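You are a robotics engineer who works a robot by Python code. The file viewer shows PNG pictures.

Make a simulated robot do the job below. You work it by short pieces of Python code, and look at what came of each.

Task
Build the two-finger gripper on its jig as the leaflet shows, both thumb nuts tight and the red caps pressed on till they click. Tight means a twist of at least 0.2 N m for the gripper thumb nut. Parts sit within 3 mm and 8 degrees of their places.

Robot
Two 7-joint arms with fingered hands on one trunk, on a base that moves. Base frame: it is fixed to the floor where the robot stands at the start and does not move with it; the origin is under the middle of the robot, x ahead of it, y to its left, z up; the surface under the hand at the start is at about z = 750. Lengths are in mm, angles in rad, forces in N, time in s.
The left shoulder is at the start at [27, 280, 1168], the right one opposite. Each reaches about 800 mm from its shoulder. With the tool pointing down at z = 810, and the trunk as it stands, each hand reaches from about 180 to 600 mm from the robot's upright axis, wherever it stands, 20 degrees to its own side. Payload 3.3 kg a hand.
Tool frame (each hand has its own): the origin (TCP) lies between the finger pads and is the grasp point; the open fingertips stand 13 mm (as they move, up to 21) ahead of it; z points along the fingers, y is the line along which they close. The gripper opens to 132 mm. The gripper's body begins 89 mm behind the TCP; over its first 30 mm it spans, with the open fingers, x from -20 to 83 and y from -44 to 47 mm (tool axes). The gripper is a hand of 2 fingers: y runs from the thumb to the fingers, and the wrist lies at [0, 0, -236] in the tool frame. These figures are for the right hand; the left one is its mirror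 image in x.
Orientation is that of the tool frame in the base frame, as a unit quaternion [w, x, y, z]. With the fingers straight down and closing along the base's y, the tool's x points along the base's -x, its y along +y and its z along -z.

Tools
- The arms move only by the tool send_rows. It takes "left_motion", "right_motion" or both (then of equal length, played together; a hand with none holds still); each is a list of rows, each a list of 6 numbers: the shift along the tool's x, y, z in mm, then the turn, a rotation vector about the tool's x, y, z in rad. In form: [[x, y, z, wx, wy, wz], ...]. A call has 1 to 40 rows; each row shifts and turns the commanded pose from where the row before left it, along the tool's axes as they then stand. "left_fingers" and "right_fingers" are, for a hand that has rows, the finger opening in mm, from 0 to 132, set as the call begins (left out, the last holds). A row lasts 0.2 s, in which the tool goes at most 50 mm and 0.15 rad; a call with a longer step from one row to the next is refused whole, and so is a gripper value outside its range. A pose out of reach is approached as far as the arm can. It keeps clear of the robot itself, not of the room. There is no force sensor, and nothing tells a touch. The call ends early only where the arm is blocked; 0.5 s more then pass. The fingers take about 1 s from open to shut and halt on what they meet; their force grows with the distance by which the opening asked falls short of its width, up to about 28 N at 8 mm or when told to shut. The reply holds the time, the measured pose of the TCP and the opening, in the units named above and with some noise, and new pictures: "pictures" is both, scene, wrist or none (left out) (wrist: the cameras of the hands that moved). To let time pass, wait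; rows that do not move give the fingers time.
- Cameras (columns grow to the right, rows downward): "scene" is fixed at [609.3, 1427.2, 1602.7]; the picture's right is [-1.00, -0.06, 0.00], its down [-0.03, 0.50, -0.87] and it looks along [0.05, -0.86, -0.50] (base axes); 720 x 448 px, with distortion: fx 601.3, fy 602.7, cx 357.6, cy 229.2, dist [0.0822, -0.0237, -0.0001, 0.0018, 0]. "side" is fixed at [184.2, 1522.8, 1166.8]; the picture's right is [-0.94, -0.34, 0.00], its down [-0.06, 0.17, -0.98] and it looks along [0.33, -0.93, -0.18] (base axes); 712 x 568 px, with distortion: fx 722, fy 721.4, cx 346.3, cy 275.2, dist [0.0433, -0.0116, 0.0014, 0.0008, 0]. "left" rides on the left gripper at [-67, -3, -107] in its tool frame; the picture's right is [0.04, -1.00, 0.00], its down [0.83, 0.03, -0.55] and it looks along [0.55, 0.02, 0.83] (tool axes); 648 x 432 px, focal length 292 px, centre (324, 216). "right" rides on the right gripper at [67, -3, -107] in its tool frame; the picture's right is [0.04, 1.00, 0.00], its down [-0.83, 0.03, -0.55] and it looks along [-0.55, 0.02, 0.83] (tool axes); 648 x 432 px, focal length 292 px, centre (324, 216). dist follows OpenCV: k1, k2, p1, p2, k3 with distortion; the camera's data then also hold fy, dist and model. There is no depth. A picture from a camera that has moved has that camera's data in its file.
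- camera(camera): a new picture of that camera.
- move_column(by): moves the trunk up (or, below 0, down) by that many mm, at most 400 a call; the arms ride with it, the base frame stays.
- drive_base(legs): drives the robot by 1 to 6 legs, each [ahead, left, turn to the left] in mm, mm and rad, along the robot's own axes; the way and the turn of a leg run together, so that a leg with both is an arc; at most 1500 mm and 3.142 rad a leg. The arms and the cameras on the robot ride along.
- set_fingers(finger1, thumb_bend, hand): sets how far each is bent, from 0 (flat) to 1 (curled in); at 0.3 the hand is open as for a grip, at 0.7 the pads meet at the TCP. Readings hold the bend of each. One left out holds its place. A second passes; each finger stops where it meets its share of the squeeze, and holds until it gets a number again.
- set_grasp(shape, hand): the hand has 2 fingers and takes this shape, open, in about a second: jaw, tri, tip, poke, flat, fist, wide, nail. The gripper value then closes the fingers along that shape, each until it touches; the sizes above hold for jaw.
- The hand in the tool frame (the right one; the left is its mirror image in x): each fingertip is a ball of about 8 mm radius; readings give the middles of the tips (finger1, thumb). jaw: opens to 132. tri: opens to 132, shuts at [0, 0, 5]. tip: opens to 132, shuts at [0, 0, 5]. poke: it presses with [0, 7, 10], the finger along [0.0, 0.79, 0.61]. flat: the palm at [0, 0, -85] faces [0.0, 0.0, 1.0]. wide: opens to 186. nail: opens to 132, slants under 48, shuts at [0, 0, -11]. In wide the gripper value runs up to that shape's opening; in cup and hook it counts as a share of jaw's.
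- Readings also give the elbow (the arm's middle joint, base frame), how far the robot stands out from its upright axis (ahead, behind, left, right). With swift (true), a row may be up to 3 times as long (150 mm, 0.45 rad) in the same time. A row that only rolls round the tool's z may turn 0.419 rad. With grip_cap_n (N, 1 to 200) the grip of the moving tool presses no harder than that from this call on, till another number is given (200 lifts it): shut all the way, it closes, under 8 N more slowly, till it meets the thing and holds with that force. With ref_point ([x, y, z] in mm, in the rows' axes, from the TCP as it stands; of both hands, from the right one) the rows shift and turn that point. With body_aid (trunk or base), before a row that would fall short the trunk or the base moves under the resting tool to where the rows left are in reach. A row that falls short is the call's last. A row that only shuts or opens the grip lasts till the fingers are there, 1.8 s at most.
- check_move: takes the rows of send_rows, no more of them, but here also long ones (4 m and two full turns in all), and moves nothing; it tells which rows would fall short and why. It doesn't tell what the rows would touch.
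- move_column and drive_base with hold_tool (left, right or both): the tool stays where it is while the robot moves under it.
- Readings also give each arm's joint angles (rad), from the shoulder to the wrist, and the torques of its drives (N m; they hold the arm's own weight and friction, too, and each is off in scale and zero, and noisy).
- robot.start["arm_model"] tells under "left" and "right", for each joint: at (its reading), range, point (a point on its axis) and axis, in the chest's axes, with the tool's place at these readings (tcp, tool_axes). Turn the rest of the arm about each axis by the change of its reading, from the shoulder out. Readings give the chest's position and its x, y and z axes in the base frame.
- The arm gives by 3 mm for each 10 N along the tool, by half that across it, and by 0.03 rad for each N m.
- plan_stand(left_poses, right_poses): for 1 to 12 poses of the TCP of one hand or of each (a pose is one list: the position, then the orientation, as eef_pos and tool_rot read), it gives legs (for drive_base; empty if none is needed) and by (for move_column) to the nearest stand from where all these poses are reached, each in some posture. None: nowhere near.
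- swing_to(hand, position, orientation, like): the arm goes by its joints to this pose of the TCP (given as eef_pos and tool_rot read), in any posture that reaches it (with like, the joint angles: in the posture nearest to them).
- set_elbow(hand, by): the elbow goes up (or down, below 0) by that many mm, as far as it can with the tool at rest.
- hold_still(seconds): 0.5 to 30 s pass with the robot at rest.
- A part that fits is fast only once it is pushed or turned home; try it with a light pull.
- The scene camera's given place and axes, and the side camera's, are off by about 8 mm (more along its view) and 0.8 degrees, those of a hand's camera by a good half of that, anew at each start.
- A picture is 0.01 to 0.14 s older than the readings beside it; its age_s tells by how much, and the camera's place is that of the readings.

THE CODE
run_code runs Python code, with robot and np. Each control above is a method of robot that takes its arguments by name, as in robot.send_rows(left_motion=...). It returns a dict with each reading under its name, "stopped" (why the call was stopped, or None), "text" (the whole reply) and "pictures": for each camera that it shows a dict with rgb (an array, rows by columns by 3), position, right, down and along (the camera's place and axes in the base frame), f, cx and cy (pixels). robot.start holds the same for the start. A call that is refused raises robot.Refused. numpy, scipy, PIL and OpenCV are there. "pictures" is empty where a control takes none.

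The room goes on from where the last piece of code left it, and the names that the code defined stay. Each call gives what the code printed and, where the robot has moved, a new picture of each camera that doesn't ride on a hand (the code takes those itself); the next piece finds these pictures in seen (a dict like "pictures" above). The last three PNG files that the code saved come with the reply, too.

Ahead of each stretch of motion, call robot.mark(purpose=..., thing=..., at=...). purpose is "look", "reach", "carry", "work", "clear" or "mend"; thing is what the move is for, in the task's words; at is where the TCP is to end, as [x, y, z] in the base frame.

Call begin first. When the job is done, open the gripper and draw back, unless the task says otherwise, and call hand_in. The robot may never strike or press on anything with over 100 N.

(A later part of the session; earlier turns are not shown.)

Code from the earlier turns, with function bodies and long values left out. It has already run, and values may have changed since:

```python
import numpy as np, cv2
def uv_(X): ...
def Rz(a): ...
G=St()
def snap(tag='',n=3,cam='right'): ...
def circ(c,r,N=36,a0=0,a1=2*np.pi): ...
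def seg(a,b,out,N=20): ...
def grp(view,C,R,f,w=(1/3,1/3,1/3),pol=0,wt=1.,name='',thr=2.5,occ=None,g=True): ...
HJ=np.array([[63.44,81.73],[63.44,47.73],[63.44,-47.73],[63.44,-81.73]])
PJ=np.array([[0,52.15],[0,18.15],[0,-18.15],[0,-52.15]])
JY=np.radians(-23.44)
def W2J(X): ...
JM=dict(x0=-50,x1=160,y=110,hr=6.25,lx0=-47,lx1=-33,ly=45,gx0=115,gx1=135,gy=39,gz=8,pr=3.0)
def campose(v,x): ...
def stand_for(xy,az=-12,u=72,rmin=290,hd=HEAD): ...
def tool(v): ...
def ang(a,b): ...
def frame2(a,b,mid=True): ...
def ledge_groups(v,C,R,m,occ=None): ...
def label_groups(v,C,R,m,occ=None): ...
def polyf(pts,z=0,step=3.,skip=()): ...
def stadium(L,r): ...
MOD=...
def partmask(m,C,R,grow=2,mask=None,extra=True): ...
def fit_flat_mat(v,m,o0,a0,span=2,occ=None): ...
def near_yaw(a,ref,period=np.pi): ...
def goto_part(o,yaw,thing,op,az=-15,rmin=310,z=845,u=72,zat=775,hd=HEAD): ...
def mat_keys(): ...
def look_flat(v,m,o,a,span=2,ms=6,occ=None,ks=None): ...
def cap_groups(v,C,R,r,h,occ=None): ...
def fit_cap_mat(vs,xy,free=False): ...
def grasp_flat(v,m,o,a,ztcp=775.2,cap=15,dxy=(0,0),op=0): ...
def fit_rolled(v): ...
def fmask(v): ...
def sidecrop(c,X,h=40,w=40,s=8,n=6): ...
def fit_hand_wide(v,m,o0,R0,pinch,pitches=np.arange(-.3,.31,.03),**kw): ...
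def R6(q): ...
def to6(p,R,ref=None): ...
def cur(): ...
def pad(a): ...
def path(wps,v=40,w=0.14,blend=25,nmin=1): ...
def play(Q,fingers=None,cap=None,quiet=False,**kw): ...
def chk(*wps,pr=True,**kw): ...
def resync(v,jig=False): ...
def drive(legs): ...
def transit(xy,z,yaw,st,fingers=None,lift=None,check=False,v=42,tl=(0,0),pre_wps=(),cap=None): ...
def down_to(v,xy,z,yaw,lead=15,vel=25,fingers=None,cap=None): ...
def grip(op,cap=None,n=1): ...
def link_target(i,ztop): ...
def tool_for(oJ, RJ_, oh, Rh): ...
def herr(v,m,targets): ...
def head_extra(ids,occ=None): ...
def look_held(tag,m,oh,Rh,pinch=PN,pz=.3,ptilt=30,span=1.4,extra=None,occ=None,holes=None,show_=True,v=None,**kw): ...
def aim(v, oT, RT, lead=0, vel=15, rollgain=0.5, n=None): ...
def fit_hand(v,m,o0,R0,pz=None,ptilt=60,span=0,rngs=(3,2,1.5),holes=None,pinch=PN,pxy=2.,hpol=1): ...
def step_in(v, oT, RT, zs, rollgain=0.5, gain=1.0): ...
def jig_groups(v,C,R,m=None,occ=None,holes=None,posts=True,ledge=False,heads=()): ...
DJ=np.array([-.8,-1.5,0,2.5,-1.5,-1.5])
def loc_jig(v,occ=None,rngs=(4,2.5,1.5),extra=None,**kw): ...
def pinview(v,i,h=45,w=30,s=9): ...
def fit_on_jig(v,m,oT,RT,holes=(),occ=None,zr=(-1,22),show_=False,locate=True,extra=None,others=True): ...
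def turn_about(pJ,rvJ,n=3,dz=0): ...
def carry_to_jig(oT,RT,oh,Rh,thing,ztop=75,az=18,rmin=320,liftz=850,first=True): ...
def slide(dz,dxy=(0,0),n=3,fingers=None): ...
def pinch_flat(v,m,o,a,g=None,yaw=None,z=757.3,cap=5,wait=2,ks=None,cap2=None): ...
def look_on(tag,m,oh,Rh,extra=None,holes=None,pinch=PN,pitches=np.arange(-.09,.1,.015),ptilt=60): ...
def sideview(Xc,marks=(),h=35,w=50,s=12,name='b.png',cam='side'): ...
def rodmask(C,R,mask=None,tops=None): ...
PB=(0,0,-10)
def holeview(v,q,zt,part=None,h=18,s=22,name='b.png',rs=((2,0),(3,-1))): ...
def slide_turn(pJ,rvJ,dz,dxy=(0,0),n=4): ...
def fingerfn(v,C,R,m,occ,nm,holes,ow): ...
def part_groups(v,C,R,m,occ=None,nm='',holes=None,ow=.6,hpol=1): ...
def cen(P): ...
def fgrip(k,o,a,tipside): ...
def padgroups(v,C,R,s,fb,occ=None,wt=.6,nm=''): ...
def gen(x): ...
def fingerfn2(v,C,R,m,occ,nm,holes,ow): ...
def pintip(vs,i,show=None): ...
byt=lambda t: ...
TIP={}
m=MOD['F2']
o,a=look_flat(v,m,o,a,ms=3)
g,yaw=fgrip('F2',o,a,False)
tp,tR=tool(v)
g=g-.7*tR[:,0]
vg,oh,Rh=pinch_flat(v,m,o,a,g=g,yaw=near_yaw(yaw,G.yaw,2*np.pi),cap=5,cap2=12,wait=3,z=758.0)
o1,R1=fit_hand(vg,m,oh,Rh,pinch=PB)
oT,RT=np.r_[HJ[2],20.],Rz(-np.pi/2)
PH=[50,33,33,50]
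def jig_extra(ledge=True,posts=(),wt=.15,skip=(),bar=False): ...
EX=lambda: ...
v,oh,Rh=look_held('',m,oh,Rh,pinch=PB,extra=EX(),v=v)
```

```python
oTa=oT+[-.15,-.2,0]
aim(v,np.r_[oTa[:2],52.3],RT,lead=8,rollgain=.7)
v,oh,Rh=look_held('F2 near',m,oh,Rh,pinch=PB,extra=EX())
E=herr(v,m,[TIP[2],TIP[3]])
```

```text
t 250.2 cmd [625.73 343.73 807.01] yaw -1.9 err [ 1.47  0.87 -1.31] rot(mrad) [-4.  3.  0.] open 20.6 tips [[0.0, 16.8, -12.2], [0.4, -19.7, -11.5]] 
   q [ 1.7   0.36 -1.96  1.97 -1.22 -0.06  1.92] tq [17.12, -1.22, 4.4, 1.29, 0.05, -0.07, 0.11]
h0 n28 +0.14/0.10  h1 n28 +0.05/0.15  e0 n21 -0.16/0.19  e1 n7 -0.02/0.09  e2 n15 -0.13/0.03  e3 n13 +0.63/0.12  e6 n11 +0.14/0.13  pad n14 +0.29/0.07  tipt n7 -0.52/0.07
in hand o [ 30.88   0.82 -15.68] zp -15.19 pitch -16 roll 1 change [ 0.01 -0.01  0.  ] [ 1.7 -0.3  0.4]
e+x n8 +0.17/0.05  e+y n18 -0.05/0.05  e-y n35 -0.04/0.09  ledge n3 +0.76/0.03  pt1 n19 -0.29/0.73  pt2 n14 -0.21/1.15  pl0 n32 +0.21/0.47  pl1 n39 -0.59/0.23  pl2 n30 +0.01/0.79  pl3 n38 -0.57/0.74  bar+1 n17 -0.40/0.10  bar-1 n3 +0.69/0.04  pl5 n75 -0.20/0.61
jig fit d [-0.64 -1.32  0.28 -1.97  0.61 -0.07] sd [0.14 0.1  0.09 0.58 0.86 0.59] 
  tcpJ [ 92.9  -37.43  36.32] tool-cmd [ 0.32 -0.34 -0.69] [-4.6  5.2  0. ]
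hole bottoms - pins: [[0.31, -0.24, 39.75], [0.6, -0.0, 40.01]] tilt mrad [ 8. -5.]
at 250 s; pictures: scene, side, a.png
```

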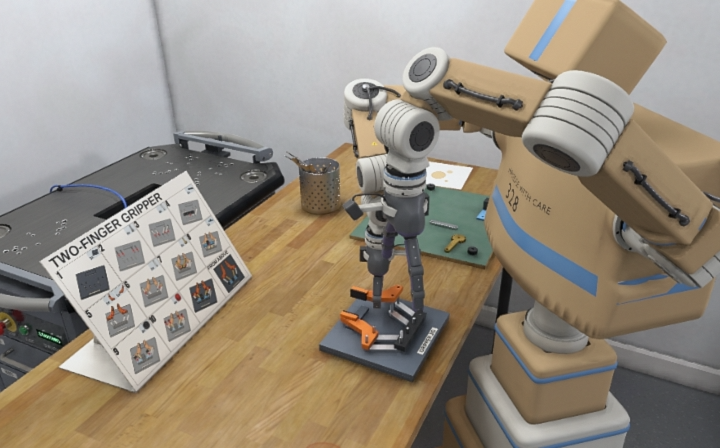

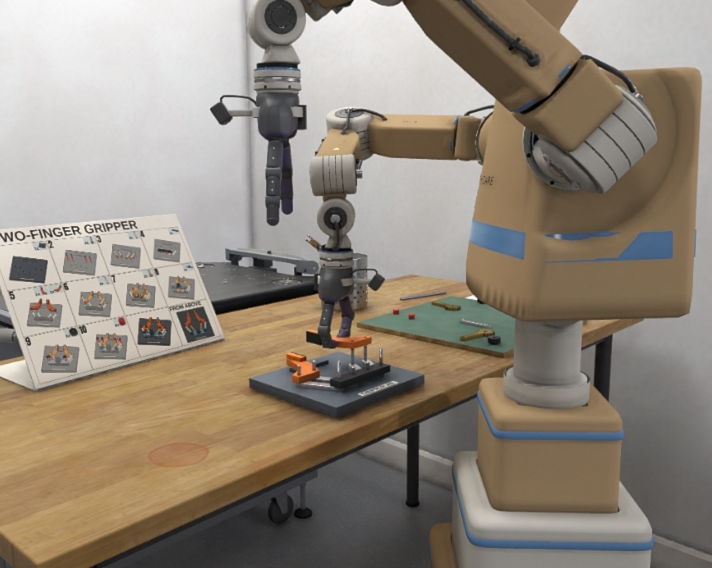

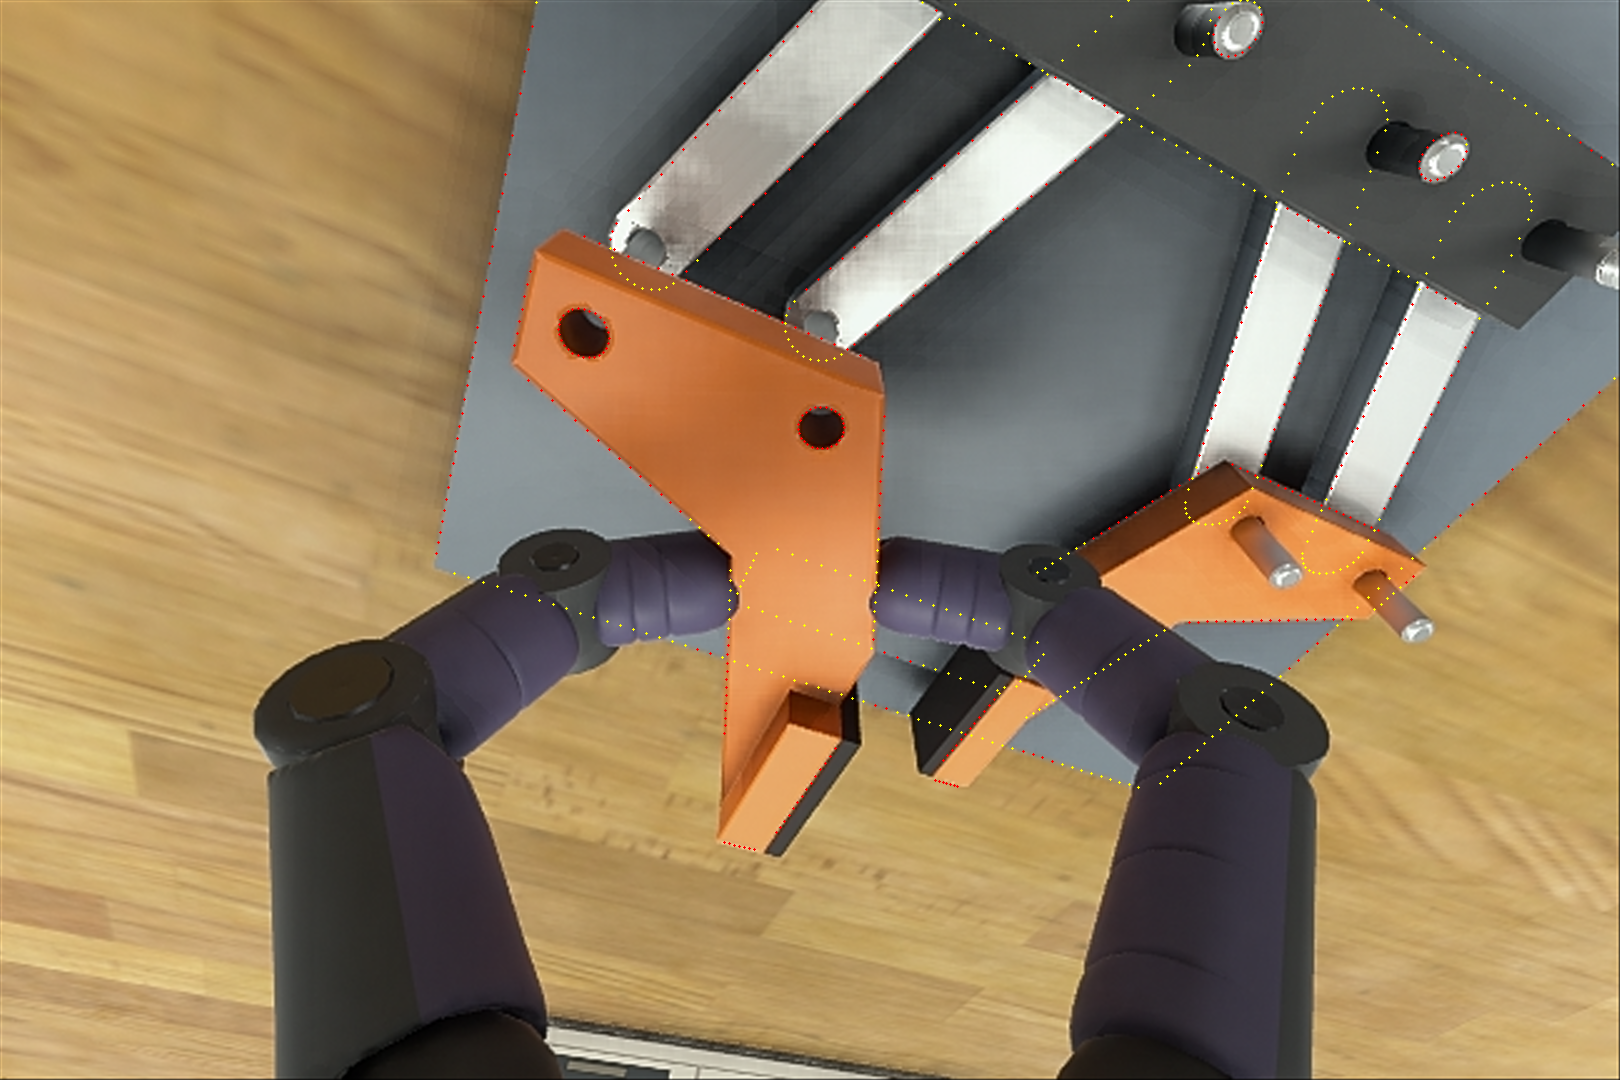

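```python
slide(-13,(-.3,.1),n=5)
v,oh,Rh=look_on('F2 on',m,oh,Rh,extra=EX(),holes=[],pinch=PB,pitches=np.arange(-.12,.13,.015))
E=herr(v,m,[HJ[2],HJ[3]])
```

```text
t 251.5 cmd [625.5  343.94 794.01] yaw -1.9 err [ 1.5   0.66 -0.81] rot(mrad) [-2.  3.  0.] open 20.6 tips [[0.0, 16.8, -12.2], [0.4, -19.7, -11.5]] 
   q [ 1.67  0.36 -1.97  1.94 -1.2  -0.09  1.9 ] tq [16.33, -1.24, 4.42, 0.81, 0.14, -0.16, 0.01]
coarse 81.04299166750324 0.0 [ 0.    0.   -0.01]
e0 n21 -0.09/0.17  e1 n7 +0.08/0.03  e2 n15 -0.19/0.03  e3 n13 +0.63/0.13  e6 n11 +0.11/0.12  pad n14 +0.29/0.15  tipt n7 -0.30/0.07
in hand o [ 30.78   0.83 -15.96] zp -15.26 pitch -23 roll -5 change [-0.06  0.06 -0.07] [-5.8  6.6 -0.6]
e0 n21 -0.08/0.17  e1 n7 +0.08/0.02  e2 n15 -0.19/0.03  e3 n13 +0.63/0.13  e6 n11 +0.11/0.12  pad n14 +0.29/0.15  tipt n7 -0.30/0.07
in hand o [ 30.78   0.83 -15.96] zp -15.26 pitch -23 roll -5 change [0. 0. 0.] [0. 0. 0.]
e+x n14 +0.07/0.06  e+y n13 -0.01/0.05  e-y n35 -0.06/0.10  ledge n3 +0.51/0.26  pt1 n19 -0.10/0.59  pt2 n14 +0.17/0.43  pl0 n33 +0.29/0.76  pl1 n35 -0.89/0.67  pl2 n30 +0.11/1.00  pl3 n31 -0.86/0.50  bar+1 n16 -0.63/0.11  pl5 n77 -0.23/0.40
jig fit d [-0.84 -1.06  0.55 -1.83 -0.96 -1.16] sd [0.11 0.08 0.07 0.49 0.69 0.53] 
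  tcpJ [ 92.91 -36.93  23.98] tool-cmd [ 0.76 -0.09 -0.03] [-3.6  3.4 -0.3]
hole bottoms - pins: [[0.24, 0.22, 27.63], [0.24, 0.22, 27.74]] tilt mrad [  3. -12.]
at 252 s; pictures: scene, side, a.png
```

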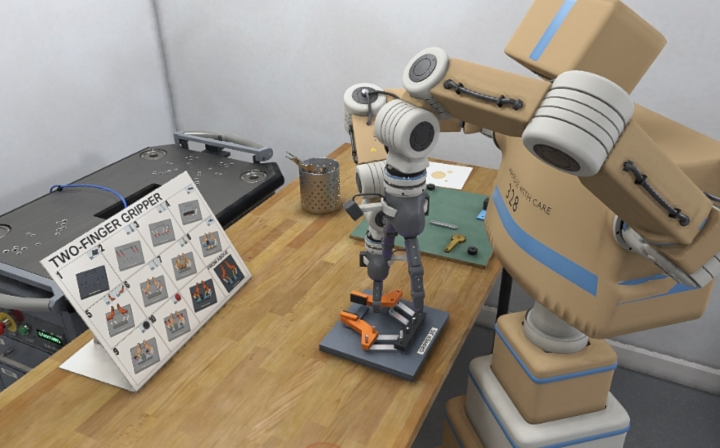

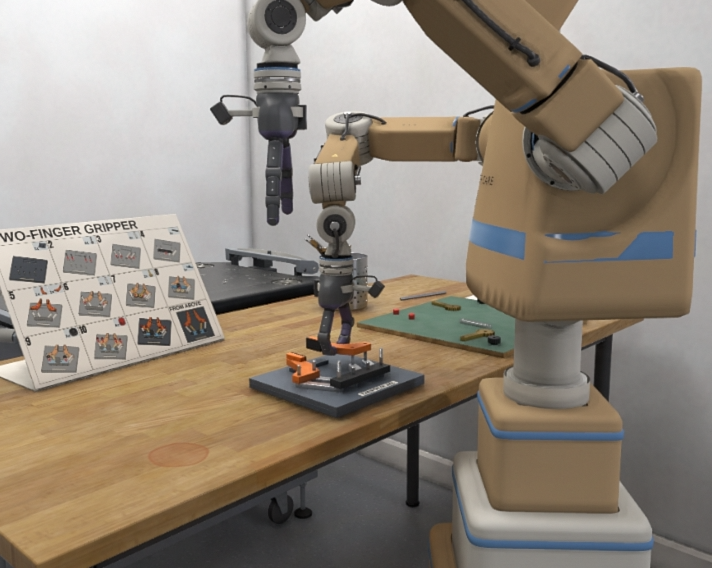

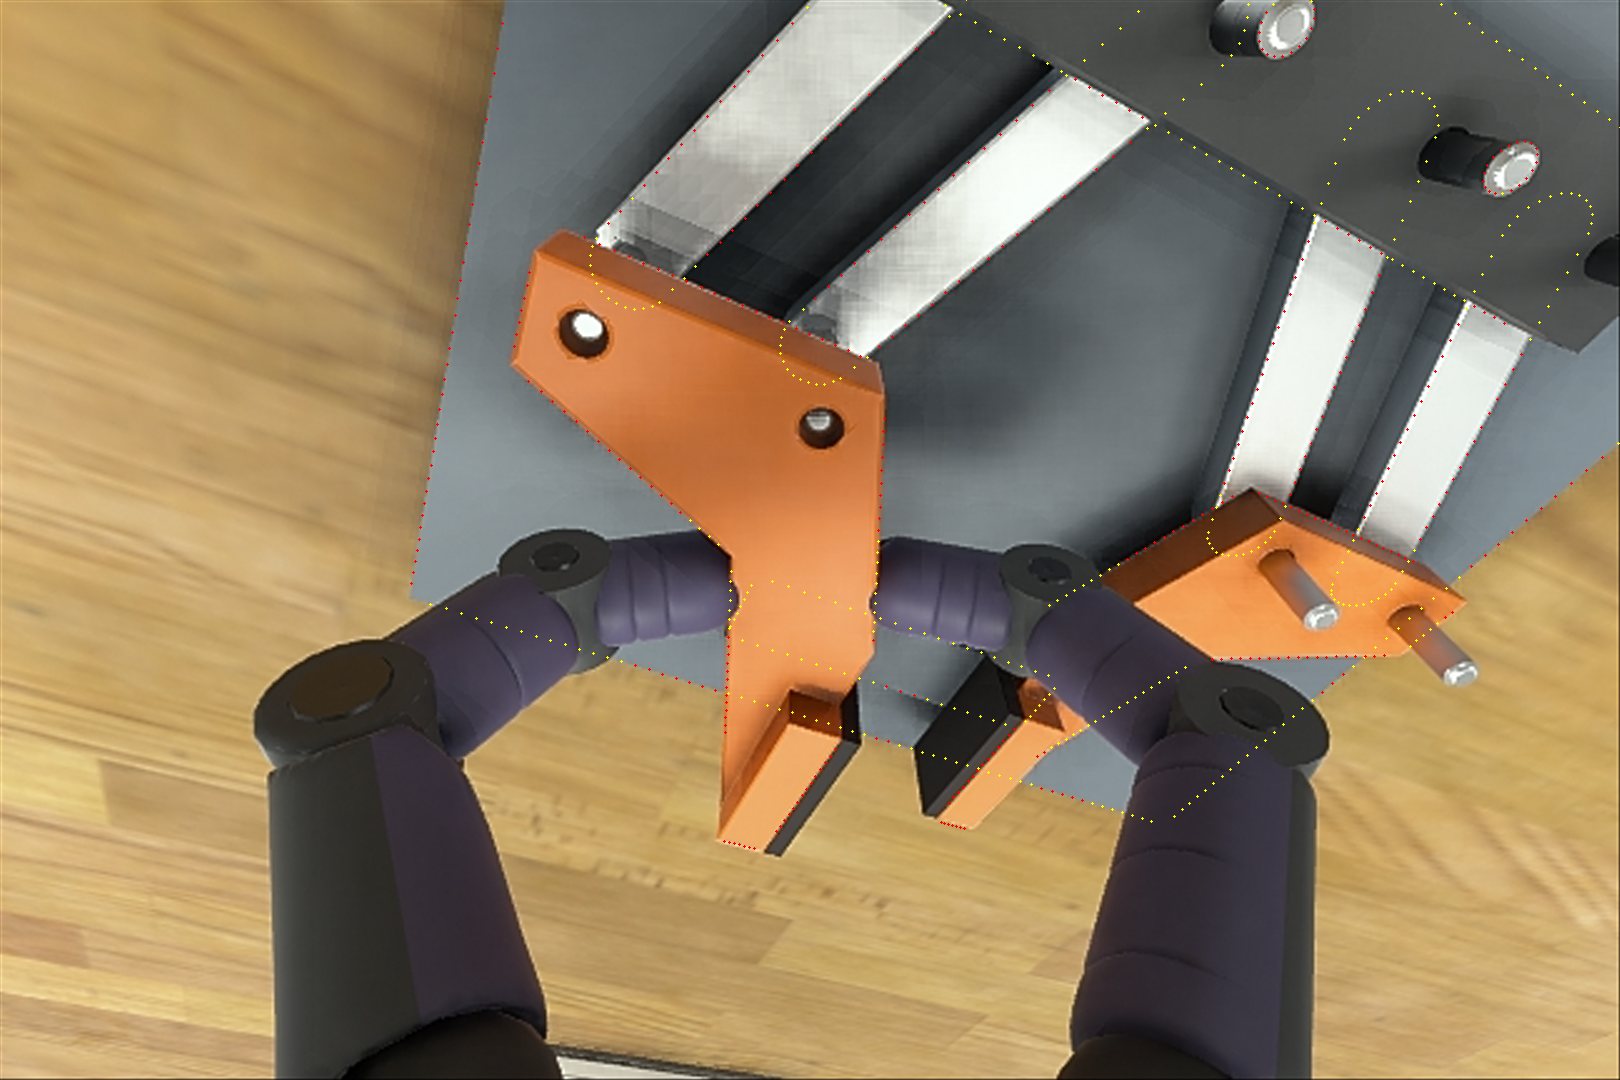

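```python
slide(-18.3,(-.15,-.15),n=5)
v,oh,Rh=look_on('F2 down',m,oh,Rh,extra=EX(),holes=[],pinch=PB,pitches=np.arange(-.12,.13,.015))
E=herr(v,m,[HJ[2],HJ[3]])
```

```text
t 253.0 cmd [625.3  343.87 775.71] yaw -1.9 err [ 0.7   2.13 -1.51] rot(mrad) [-2.  3.  0.] open 20.6 tips [[0.0, 16.8, -12.2], [0.4, -19.7, -11.5]] 
   q [ 1.62  0.35 -1.99  1.91 -1.18 -0.13  1.87] tq [16.12, -0.62, 4.23, 1.2, 0.18, 0.11, -0.04]
coarse 42.46189753535214 0.0 [ 0.    0.   -0.01]
e0 n21 -0.11/0.27  e1 n7 +0.02/0.04  e2 n13 -0.20/0.14  e3 n14 +0.66/0.06  e6 n11 +0.25/0.28  pad n14 +0.27/0.16  tipt n7 -0.32/0.08
in hand o [ 30.65   0.76 -16.21] zp -15.34 pitch -29 roll -0 change [-0.09 -0.05 -0.07] [ 4.7  6.1 -1.3]
e0 n21 -0.11/0.26  e1 n7 +0.02/0.04  e2 n13 -0.20/0.14  e3 n14 +0.66/0.06  e6 n11 +0.25/0.28  pad n14 +0.27/0.16  tipt n7 -0.32/0.08
in hand o [ 30.65   0.76 -16.22] zp -15.34 pitch -29 roll -1 change [ 0.  0. -0.] [-0.2  0.   0. ]
e+x n16 -0.01/0.07  e+y n8 +0.05/0.03  e-y n34 -0.04/0.06  ledge n10 -0.24/0.66  pt1 n3 -1.03/0.75  pt2 n12 -0.07/0.74  pl0 n33 +0.24/0.31  pl1 n32 -0.39/0.80  pl2 n32 +0.20/0.66  pl3 n29 -0.25/0.82  bar+1 n17 -0.18/0.06  pl5 n61 -0.11/0.33
jig fit d [ 0.16 -1.46  1.01 -2.73  2.27 -1.27] sd [0.11 0.07 0.06 0.48 0.68 0.5 ] 
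  tcpJ [ 91.94 -37.04   5.54] tool-cmd [ 0.02  0.27 -0.18] [-3.4  6.5 -0.4]
hole bottoms - pins: [[-0.64, 0.02, 9.55], [-0.59, 0.02, 9.91]] tilt mrad [ 11. -19.]
at 253 s; pictures: scene, side, a.png
```

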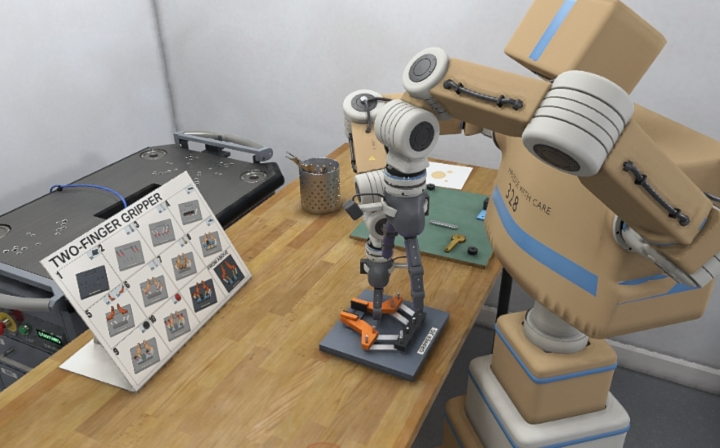

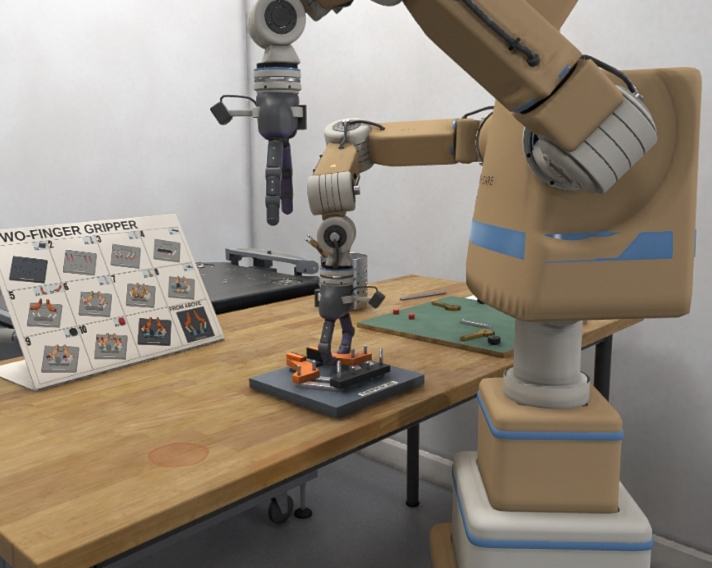

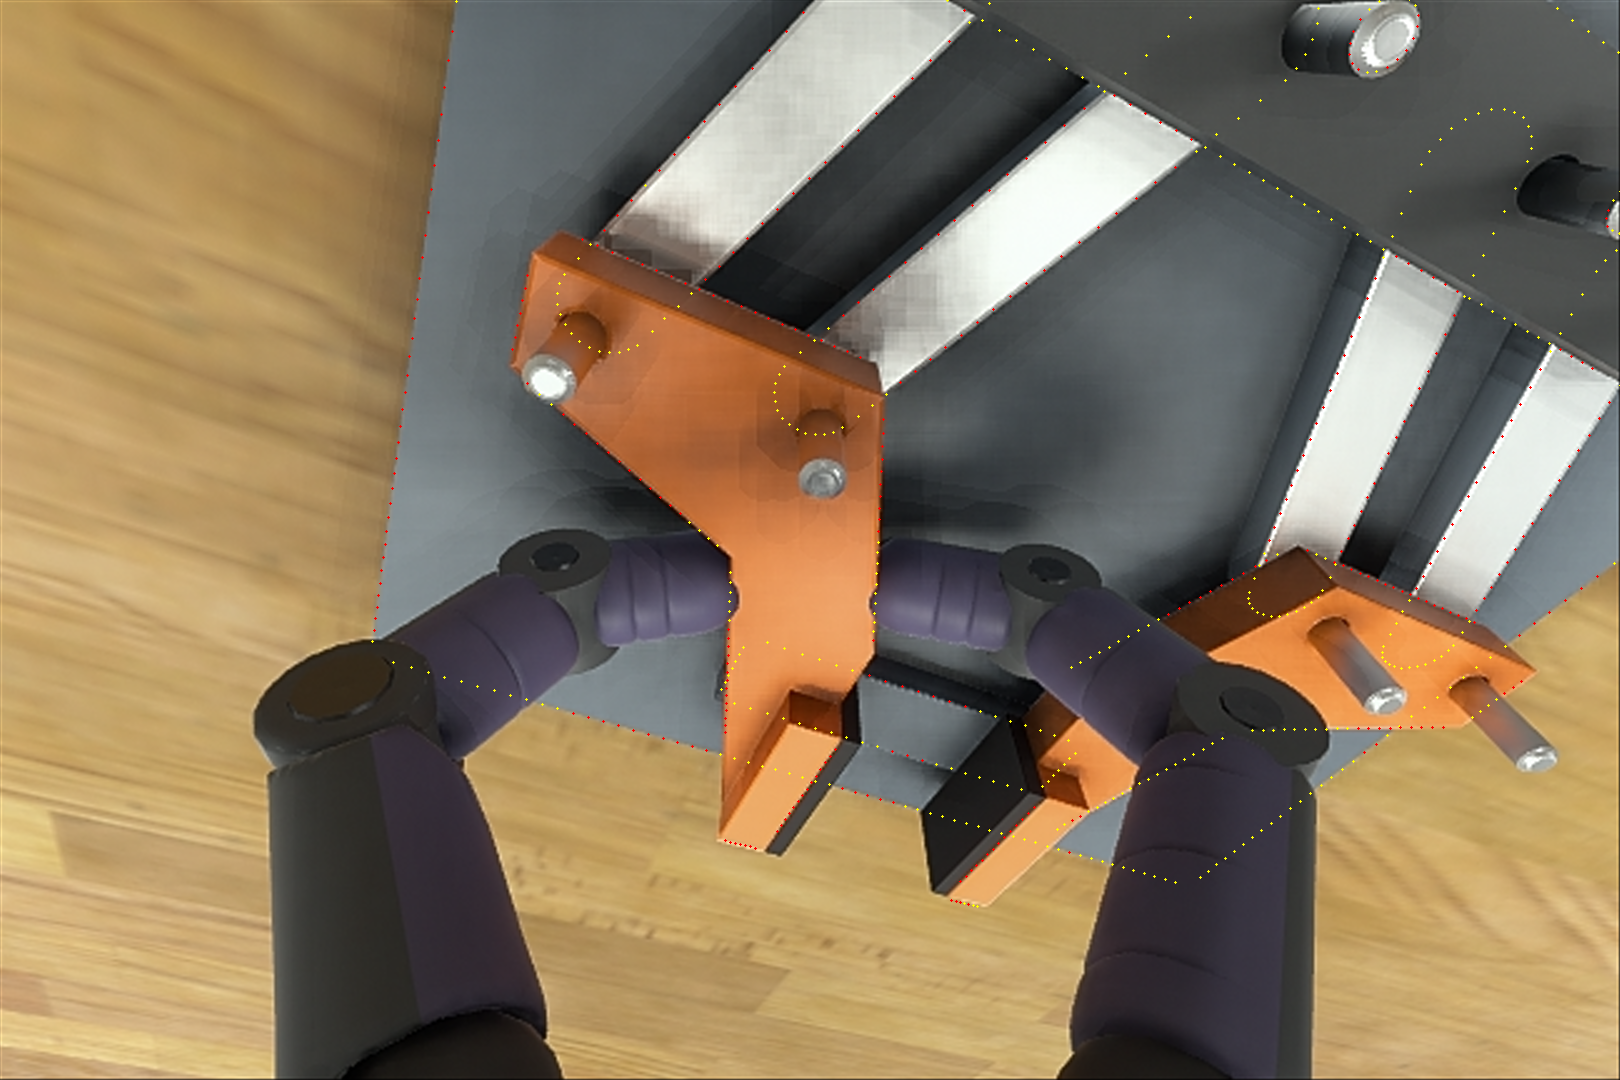

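```python
robot.mark(purpose='clear',thing='orange finger',at=(G.p+[0,0,70]).tolist())
grip(33,5)
vr=snap('F2 released'); G.heldmask=None
mk=np.zeros((432,648),np.uint8); C0,R0=W2J(vr['C']),Rz(JY).T@vr['Rw']; G.heldmask=partmask(m,RT.T@(C0-oT),RT.T@R0,4)
o_,R_=fit_on_jig(vr,m,oT,RT,zr=(-1,8),extra=EX())
print('tip dz',(o_+R_@[-21,80,0])[2]-20)
```

```text
t 254.1 cmd [625.3  343.87 775.71] yaw -1.9 err [ 0.8   2.13 -2.01] rot(mrad) [-2.  3.  0.] open 32.3 tips [[-0.2, 24.2, -11.0], [0.0, -25.6, -11.5]] 
   q [ 1.62  0.35 -1.99  1.91 -1.18 -0.13  1.87] tq [16.48, -1.01, 4.66, 0.9, 0.02, -0.02, 0.0]
e+x n18 -0.03/0.10  e+y n6 +0.01/0.03  e-y n31 -0.03/0.07  ledge n10 -0.40/0.34  pt1 n1 -0.55/0.00  pt2 n12 +0.05/1.16  pl0 n33 +0.31/0.45  pl1 n33 -0.27/0.68  pl2 n30 +0.28/0.82  pl3 n27 +0.17/0.49  bar+1 n17 -0.17/0.07  pl5 n56 -0.01/0.40
jig fit d [ 0.08 -1.52  1.01 -2.17  2.04 -1.27] sd [0.11 0.07 0.06 0.48 0.69 0.51] 
  tcpJ [ 91.98 -36.98   5.06] tool-cmd [ 0.08  0.31 -0.65] [-3.   6.  -0.6]
e0 n21 -0.19/0.33  e1 n7 +0.14/0.17  e2 n16 -0.14/0.04  e3 n20 +0.20/0.10  e6 n21 +0.42/0.46  pad n14 -0.02/0.12
on jig: dz 0.01 pitch -10 roll 2 mrad; holes dz [np.float64(0.01), np.float64(0.34)] sd [0.23 0.84 0.57]
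tip dz -0.0024789498727244563
at 254 s; pictures: scene, side, a.png
```

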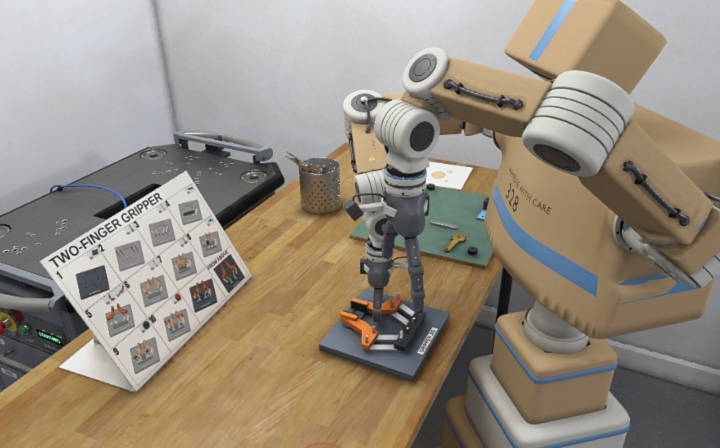

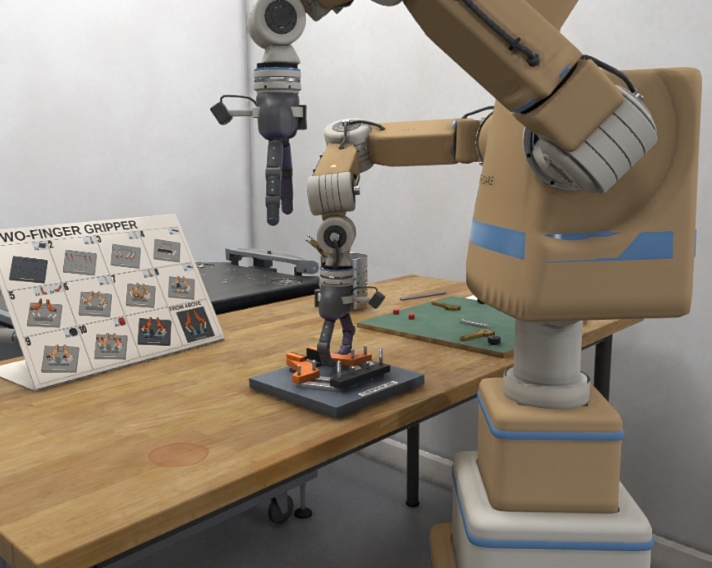

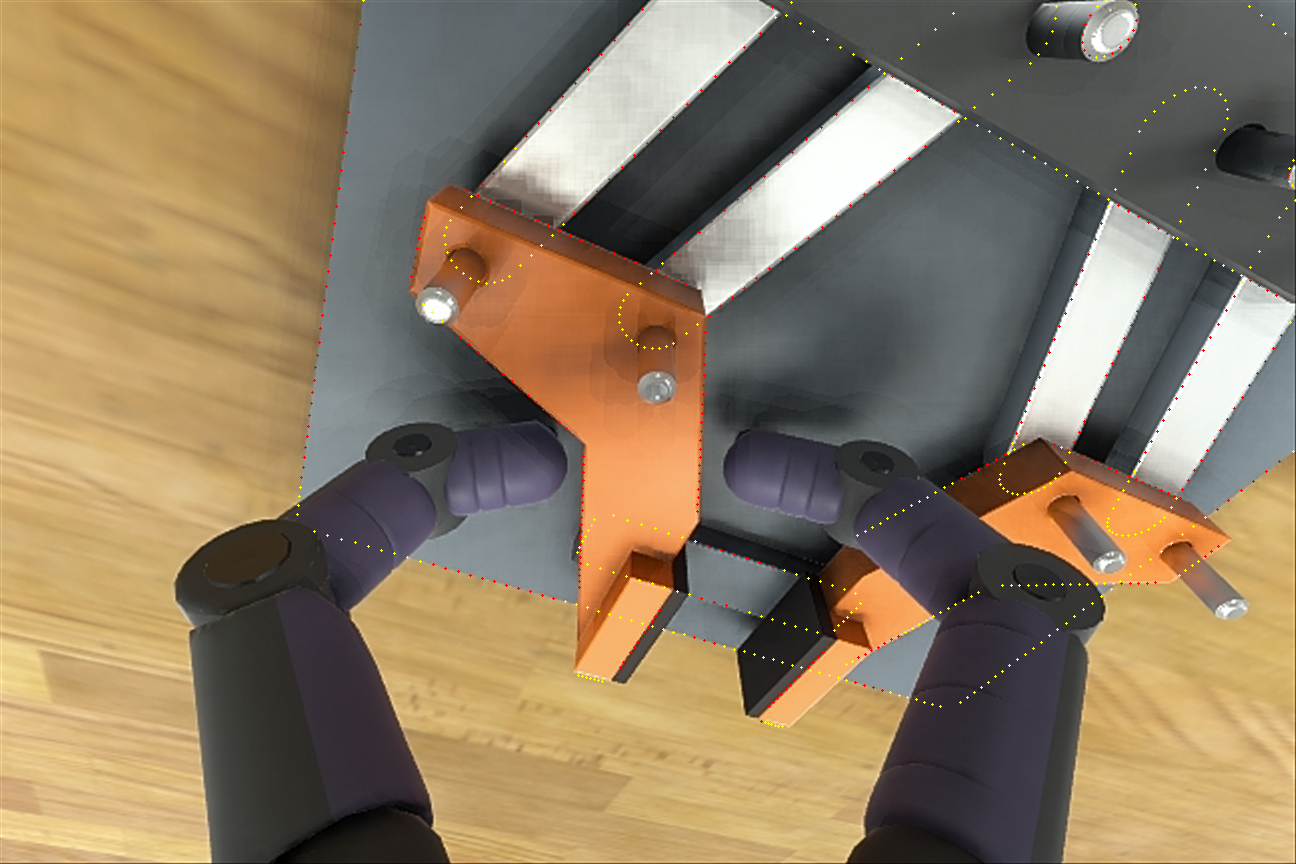

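```python
G.placed.append((m,oT,RT)); resync(vr,True); m=MOD['link']; G.zp=(-10.6,.4)
o,Ro=frame2('L3a','L3b'); a=ang('L3a','L3b'); yaw=near_yaw(a,G.yaw); print(o,np.degrees(yaw))
robot.mark(purpose='reach',thing='link',at=[o[0],o[1],758])
st,r_,az_=stand_for(o,az=-10,rmin=310); print(st,r_,az_,uv_(st[:2]))
r=transit(o,845,yaw,st,fingers=None,lift=848)
v=snap('above L3')
o,a=look_flat(v,m,o,a)
```

```text
[449.51 -70.   769.28] -24.879994260221252
[84.17 13.42  0.3 ] 310 17.017245090576758 [72.   45.62]
base [94.6  4.8  0.3] None
t 259.7 cmd [459.69 -79.71 845.  ] yaw -25.1 err [-3.09  0.01  0.  ] rot(mrad) [ 3. -7.  4.] open 32.4 tips [[-0.2, 24.2, -11.0], [0.0, -25.6, -11.5]] 
   q [ 1.82  0.43 -1.94  2.11 -1.23  0.02  2.4 ] tq [16.25, -1.15, 4.39, 0.2, 0.04, 0.06, -0.01]
G1a n24 -0.13/0.17  G1b n24 -0.12/0.09  G2a n18 -0.19/0.16  G2b n24 -0.11/0.18  L3a n24 +0.12/0.24  L3b n24 -0.19/0.19
mat fit d [ 0.02  1.01 -0.28 -1.28  3.03  2.56] sd [0.28 0.14 0.17 0.69 1.54 0.25] 
  tool-cmd [-3.    0.85 -0.29] [ 1.3 -2.6  6.3]
h0 n28 +0.17/0.21  h1 n28 -0.13/0.16  out n76 -0.00/0.19
part [449.57 -69.91 769.28] ang -24.83 in tool [10.34  4.99 75.42] dyaw -0.14 tcp [456.68 -78.86 844.71]
at 260 s; pictures: scene, side, a.png
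```

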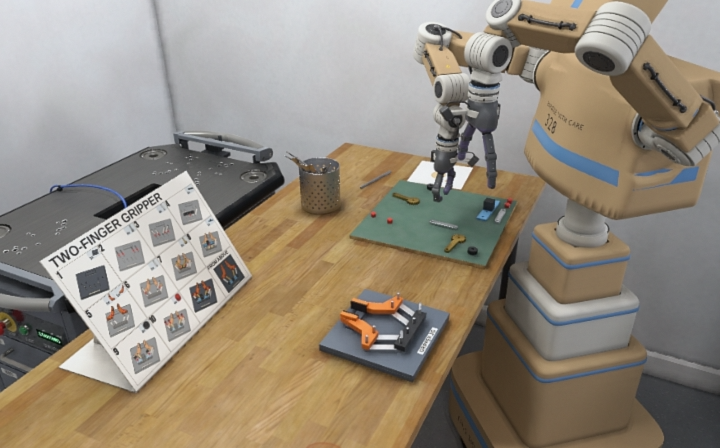

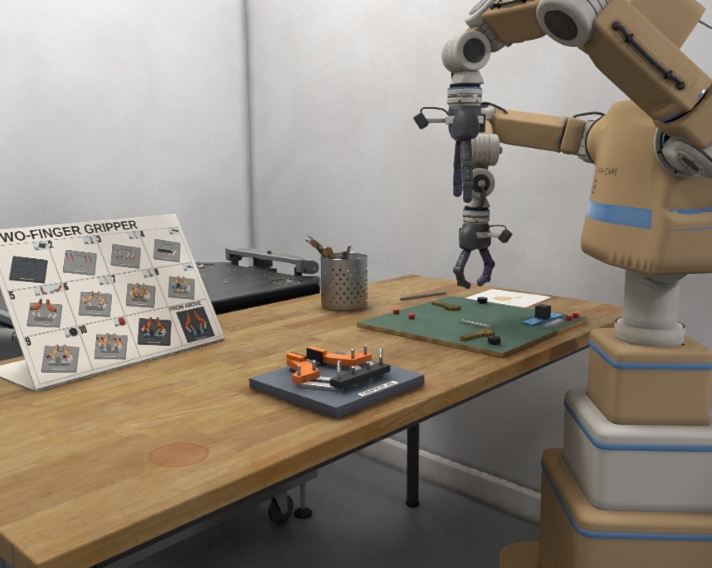

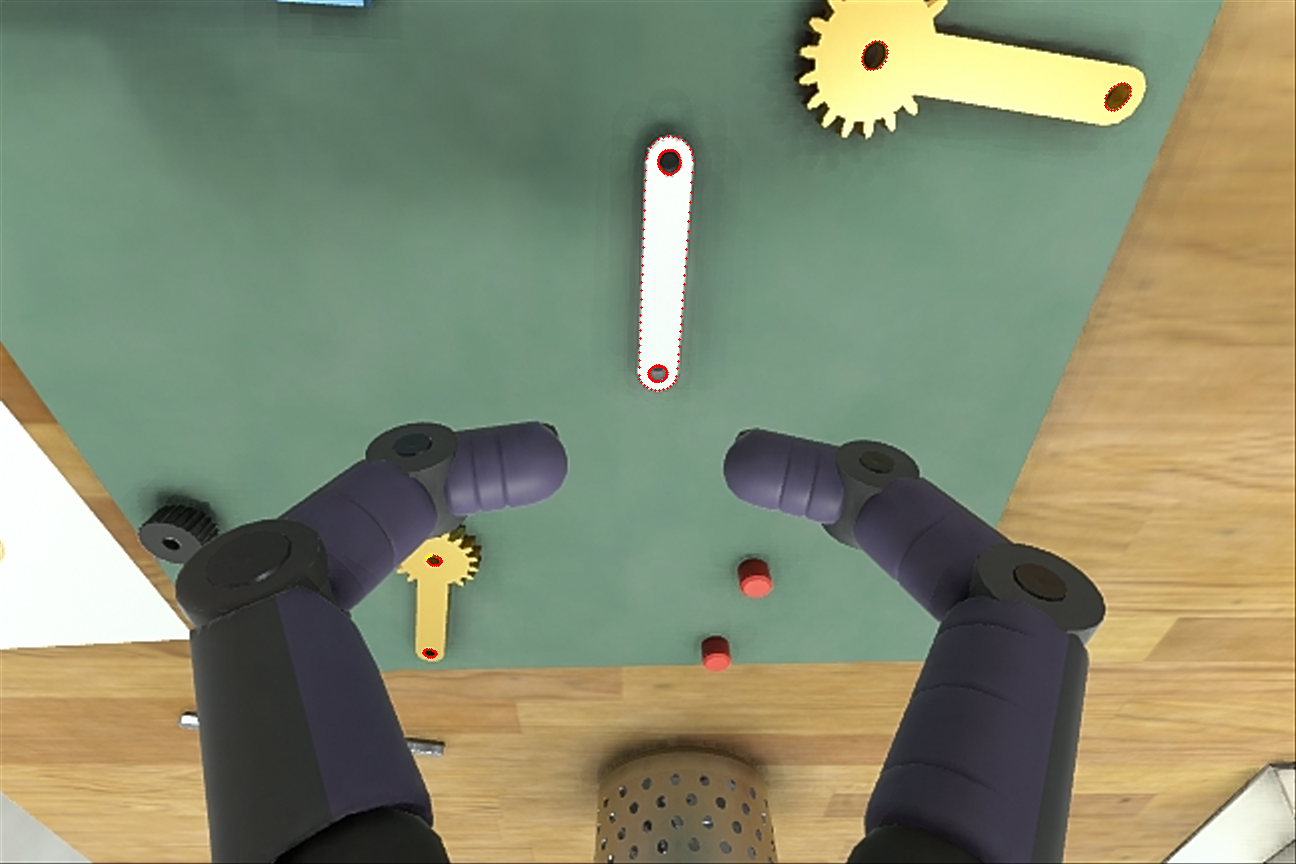

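```python
yaw=near_yaw(a,G.yaw); g=o-1.5*np.array([np.cos(yaw),np.sin(yaw),0])
down_to(v,g,770,yaw,fingers=24)
v=snap('L3 low'); o,a=look_flat(v,m,o,a,ms=3)
```

```text
t 261.7 cmd [448.21 -69.28 770.  ] yaw -24.8 err [-0.71 -0.12 -1.3 ] rot(mrad) [ 3. -7.  0.] open 24.4 tips [[0.1, 19.9, -10.9], [0.0, -20.0, -12.6]] 
   q [ 1.62  0.35 -2.02  1.98 -1.16 -0.17  2.33] tq [15.61, -0.72, 4.06, 1.44, 0.1, -0.07, -0.01]
G1a n24 -0.06/0.17  L3a n24 +0.21/0.27  L3b n24 -0.08/0.16
mat fit d [-0.35  1.02  0.46 -0.13  0.21  0.87] sd [0.22 0.29 0.15 2.25 2.09 0.66] 
  tool-cmd [-0.96  0.74 -0.56] [ 2.1 -5.   1.4]
h0 n28 +0.25/0.37  h1 n28 -0.06/0.14  out n76 +0.02/0.28
part [449.51 -70.02 769.28] ang -24.84 in tool [-2.67 -0.4   0.17] dyaw -0.09 tcp [447.25 -68.54 769.44]
at 262 s; pictures: scene, side, a.png
```

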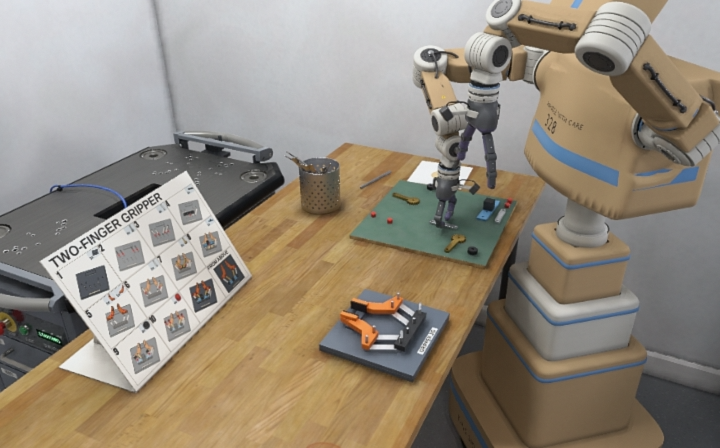

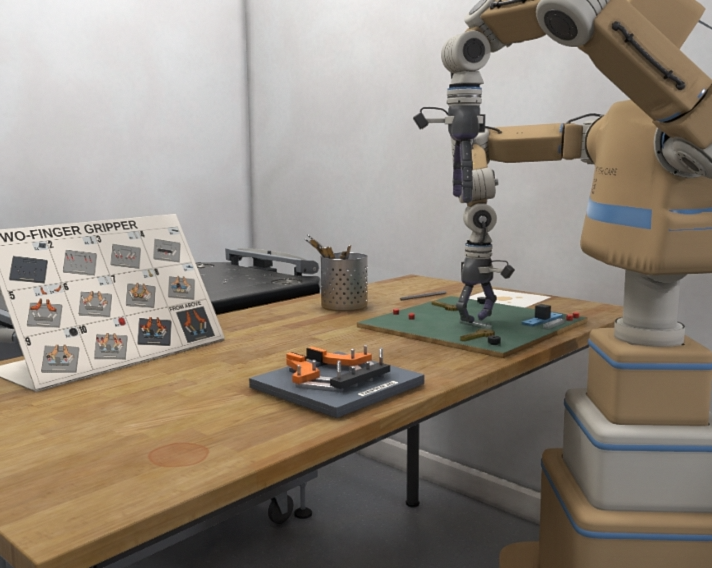

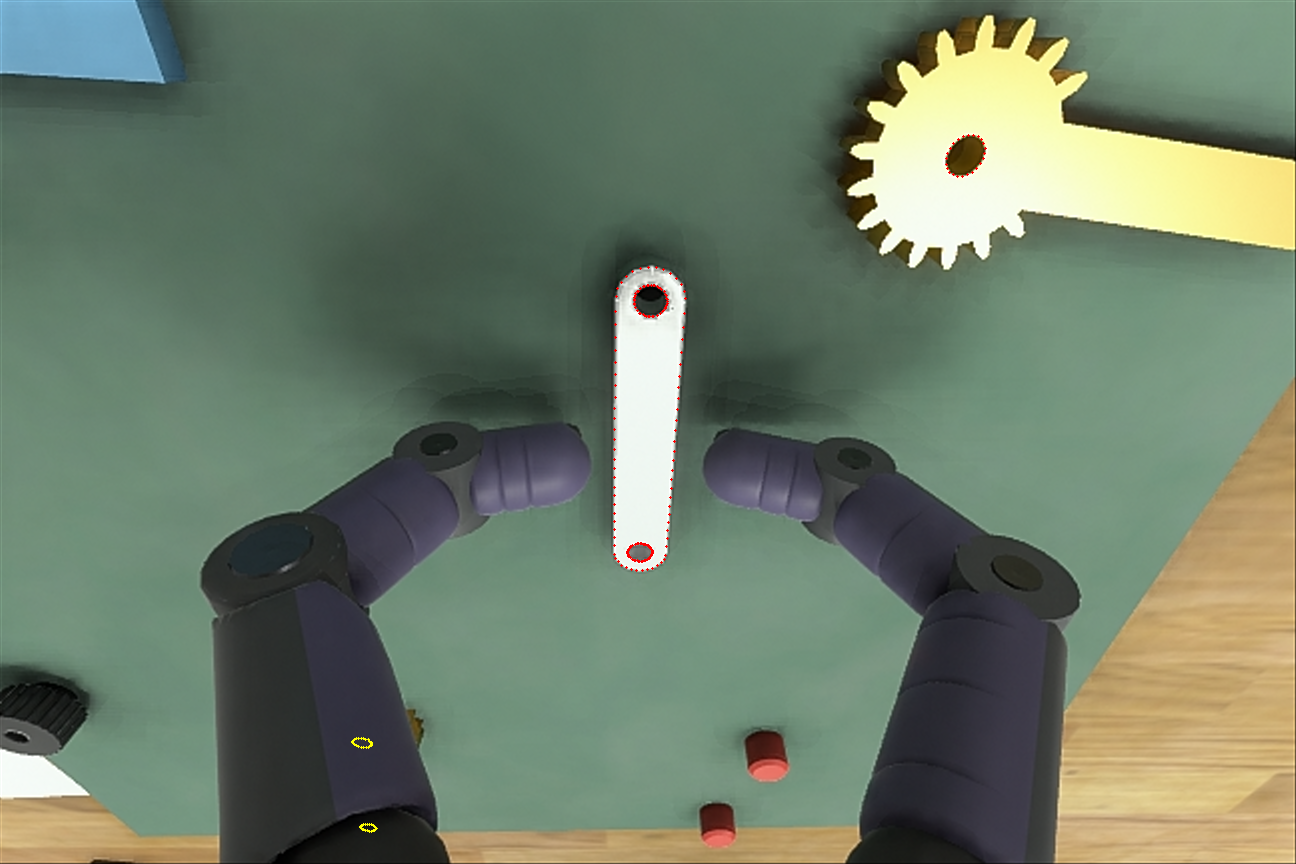

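```python
G.gone.add('L3'); tp,tR=tool(v); g=o+2.*tR[:,0]
vg,oh,Rh=pinch_flat(v,m,o,a,g=g,cap2=10,wait=3,z=757.5)
print(Rh.round(2))
```

```text
t 263.5 cmd [447.69 -69.18 757.5 ] yaw -24.8 err [ 1.01 -1.22  2.1 ] rot(mrad) [3. 3. 0.] open 13.2 tips [[0.0, 13.1, -10.3], [0.1, -15.3, -11.0]] 
   q [ 1.59  0.36 -2.03  1.95 -1.14 -0.17  2.3 ] tq [15.38, -0.92, 3.76, 1.32, 0.11, 0.08, 0.05]
t 264.2 cmd [447.69 -69.18 757.5 ] yaw -24.8 err [ 1.01 -3.12 -0.3 ] rot(mrad) [3. 3. 0.] open 10.4 tips [[-0.6, 11.5, -12.4], [-0.6, -14.1, -12.3]] 
   q [ 1.59  0.36 -2.03  1.95 -1.14 -0.17  2.29] tq [15.98, -0.62, 4.05, 1.5, 0.12, -0.03, -0.02]
G1a n24 -0.03/0.14
mat fit d [-1.04  1.83  0.58  0.12 -0.45  0.11] sd [0.45 0.45 0.52 3.83 3.87 3.99] 
  tool-cmd [ 0.04 -1.07  0.99] [2.7 3.6 1.1]
h0 n28 +0.30/0.26  h1 n28 -0.07/0.29  out n60 +0.14/0.29
tcp [447.74 -70.25 758.49] part in tool [ -1.58  -0.93 -10.8 ] opening 10.4
[[-1.  0.  0.]
 [ 0.  1.  0.]
 [-0.  0. -1.]]
at 264 s; pictures: scene, side, b.png
```

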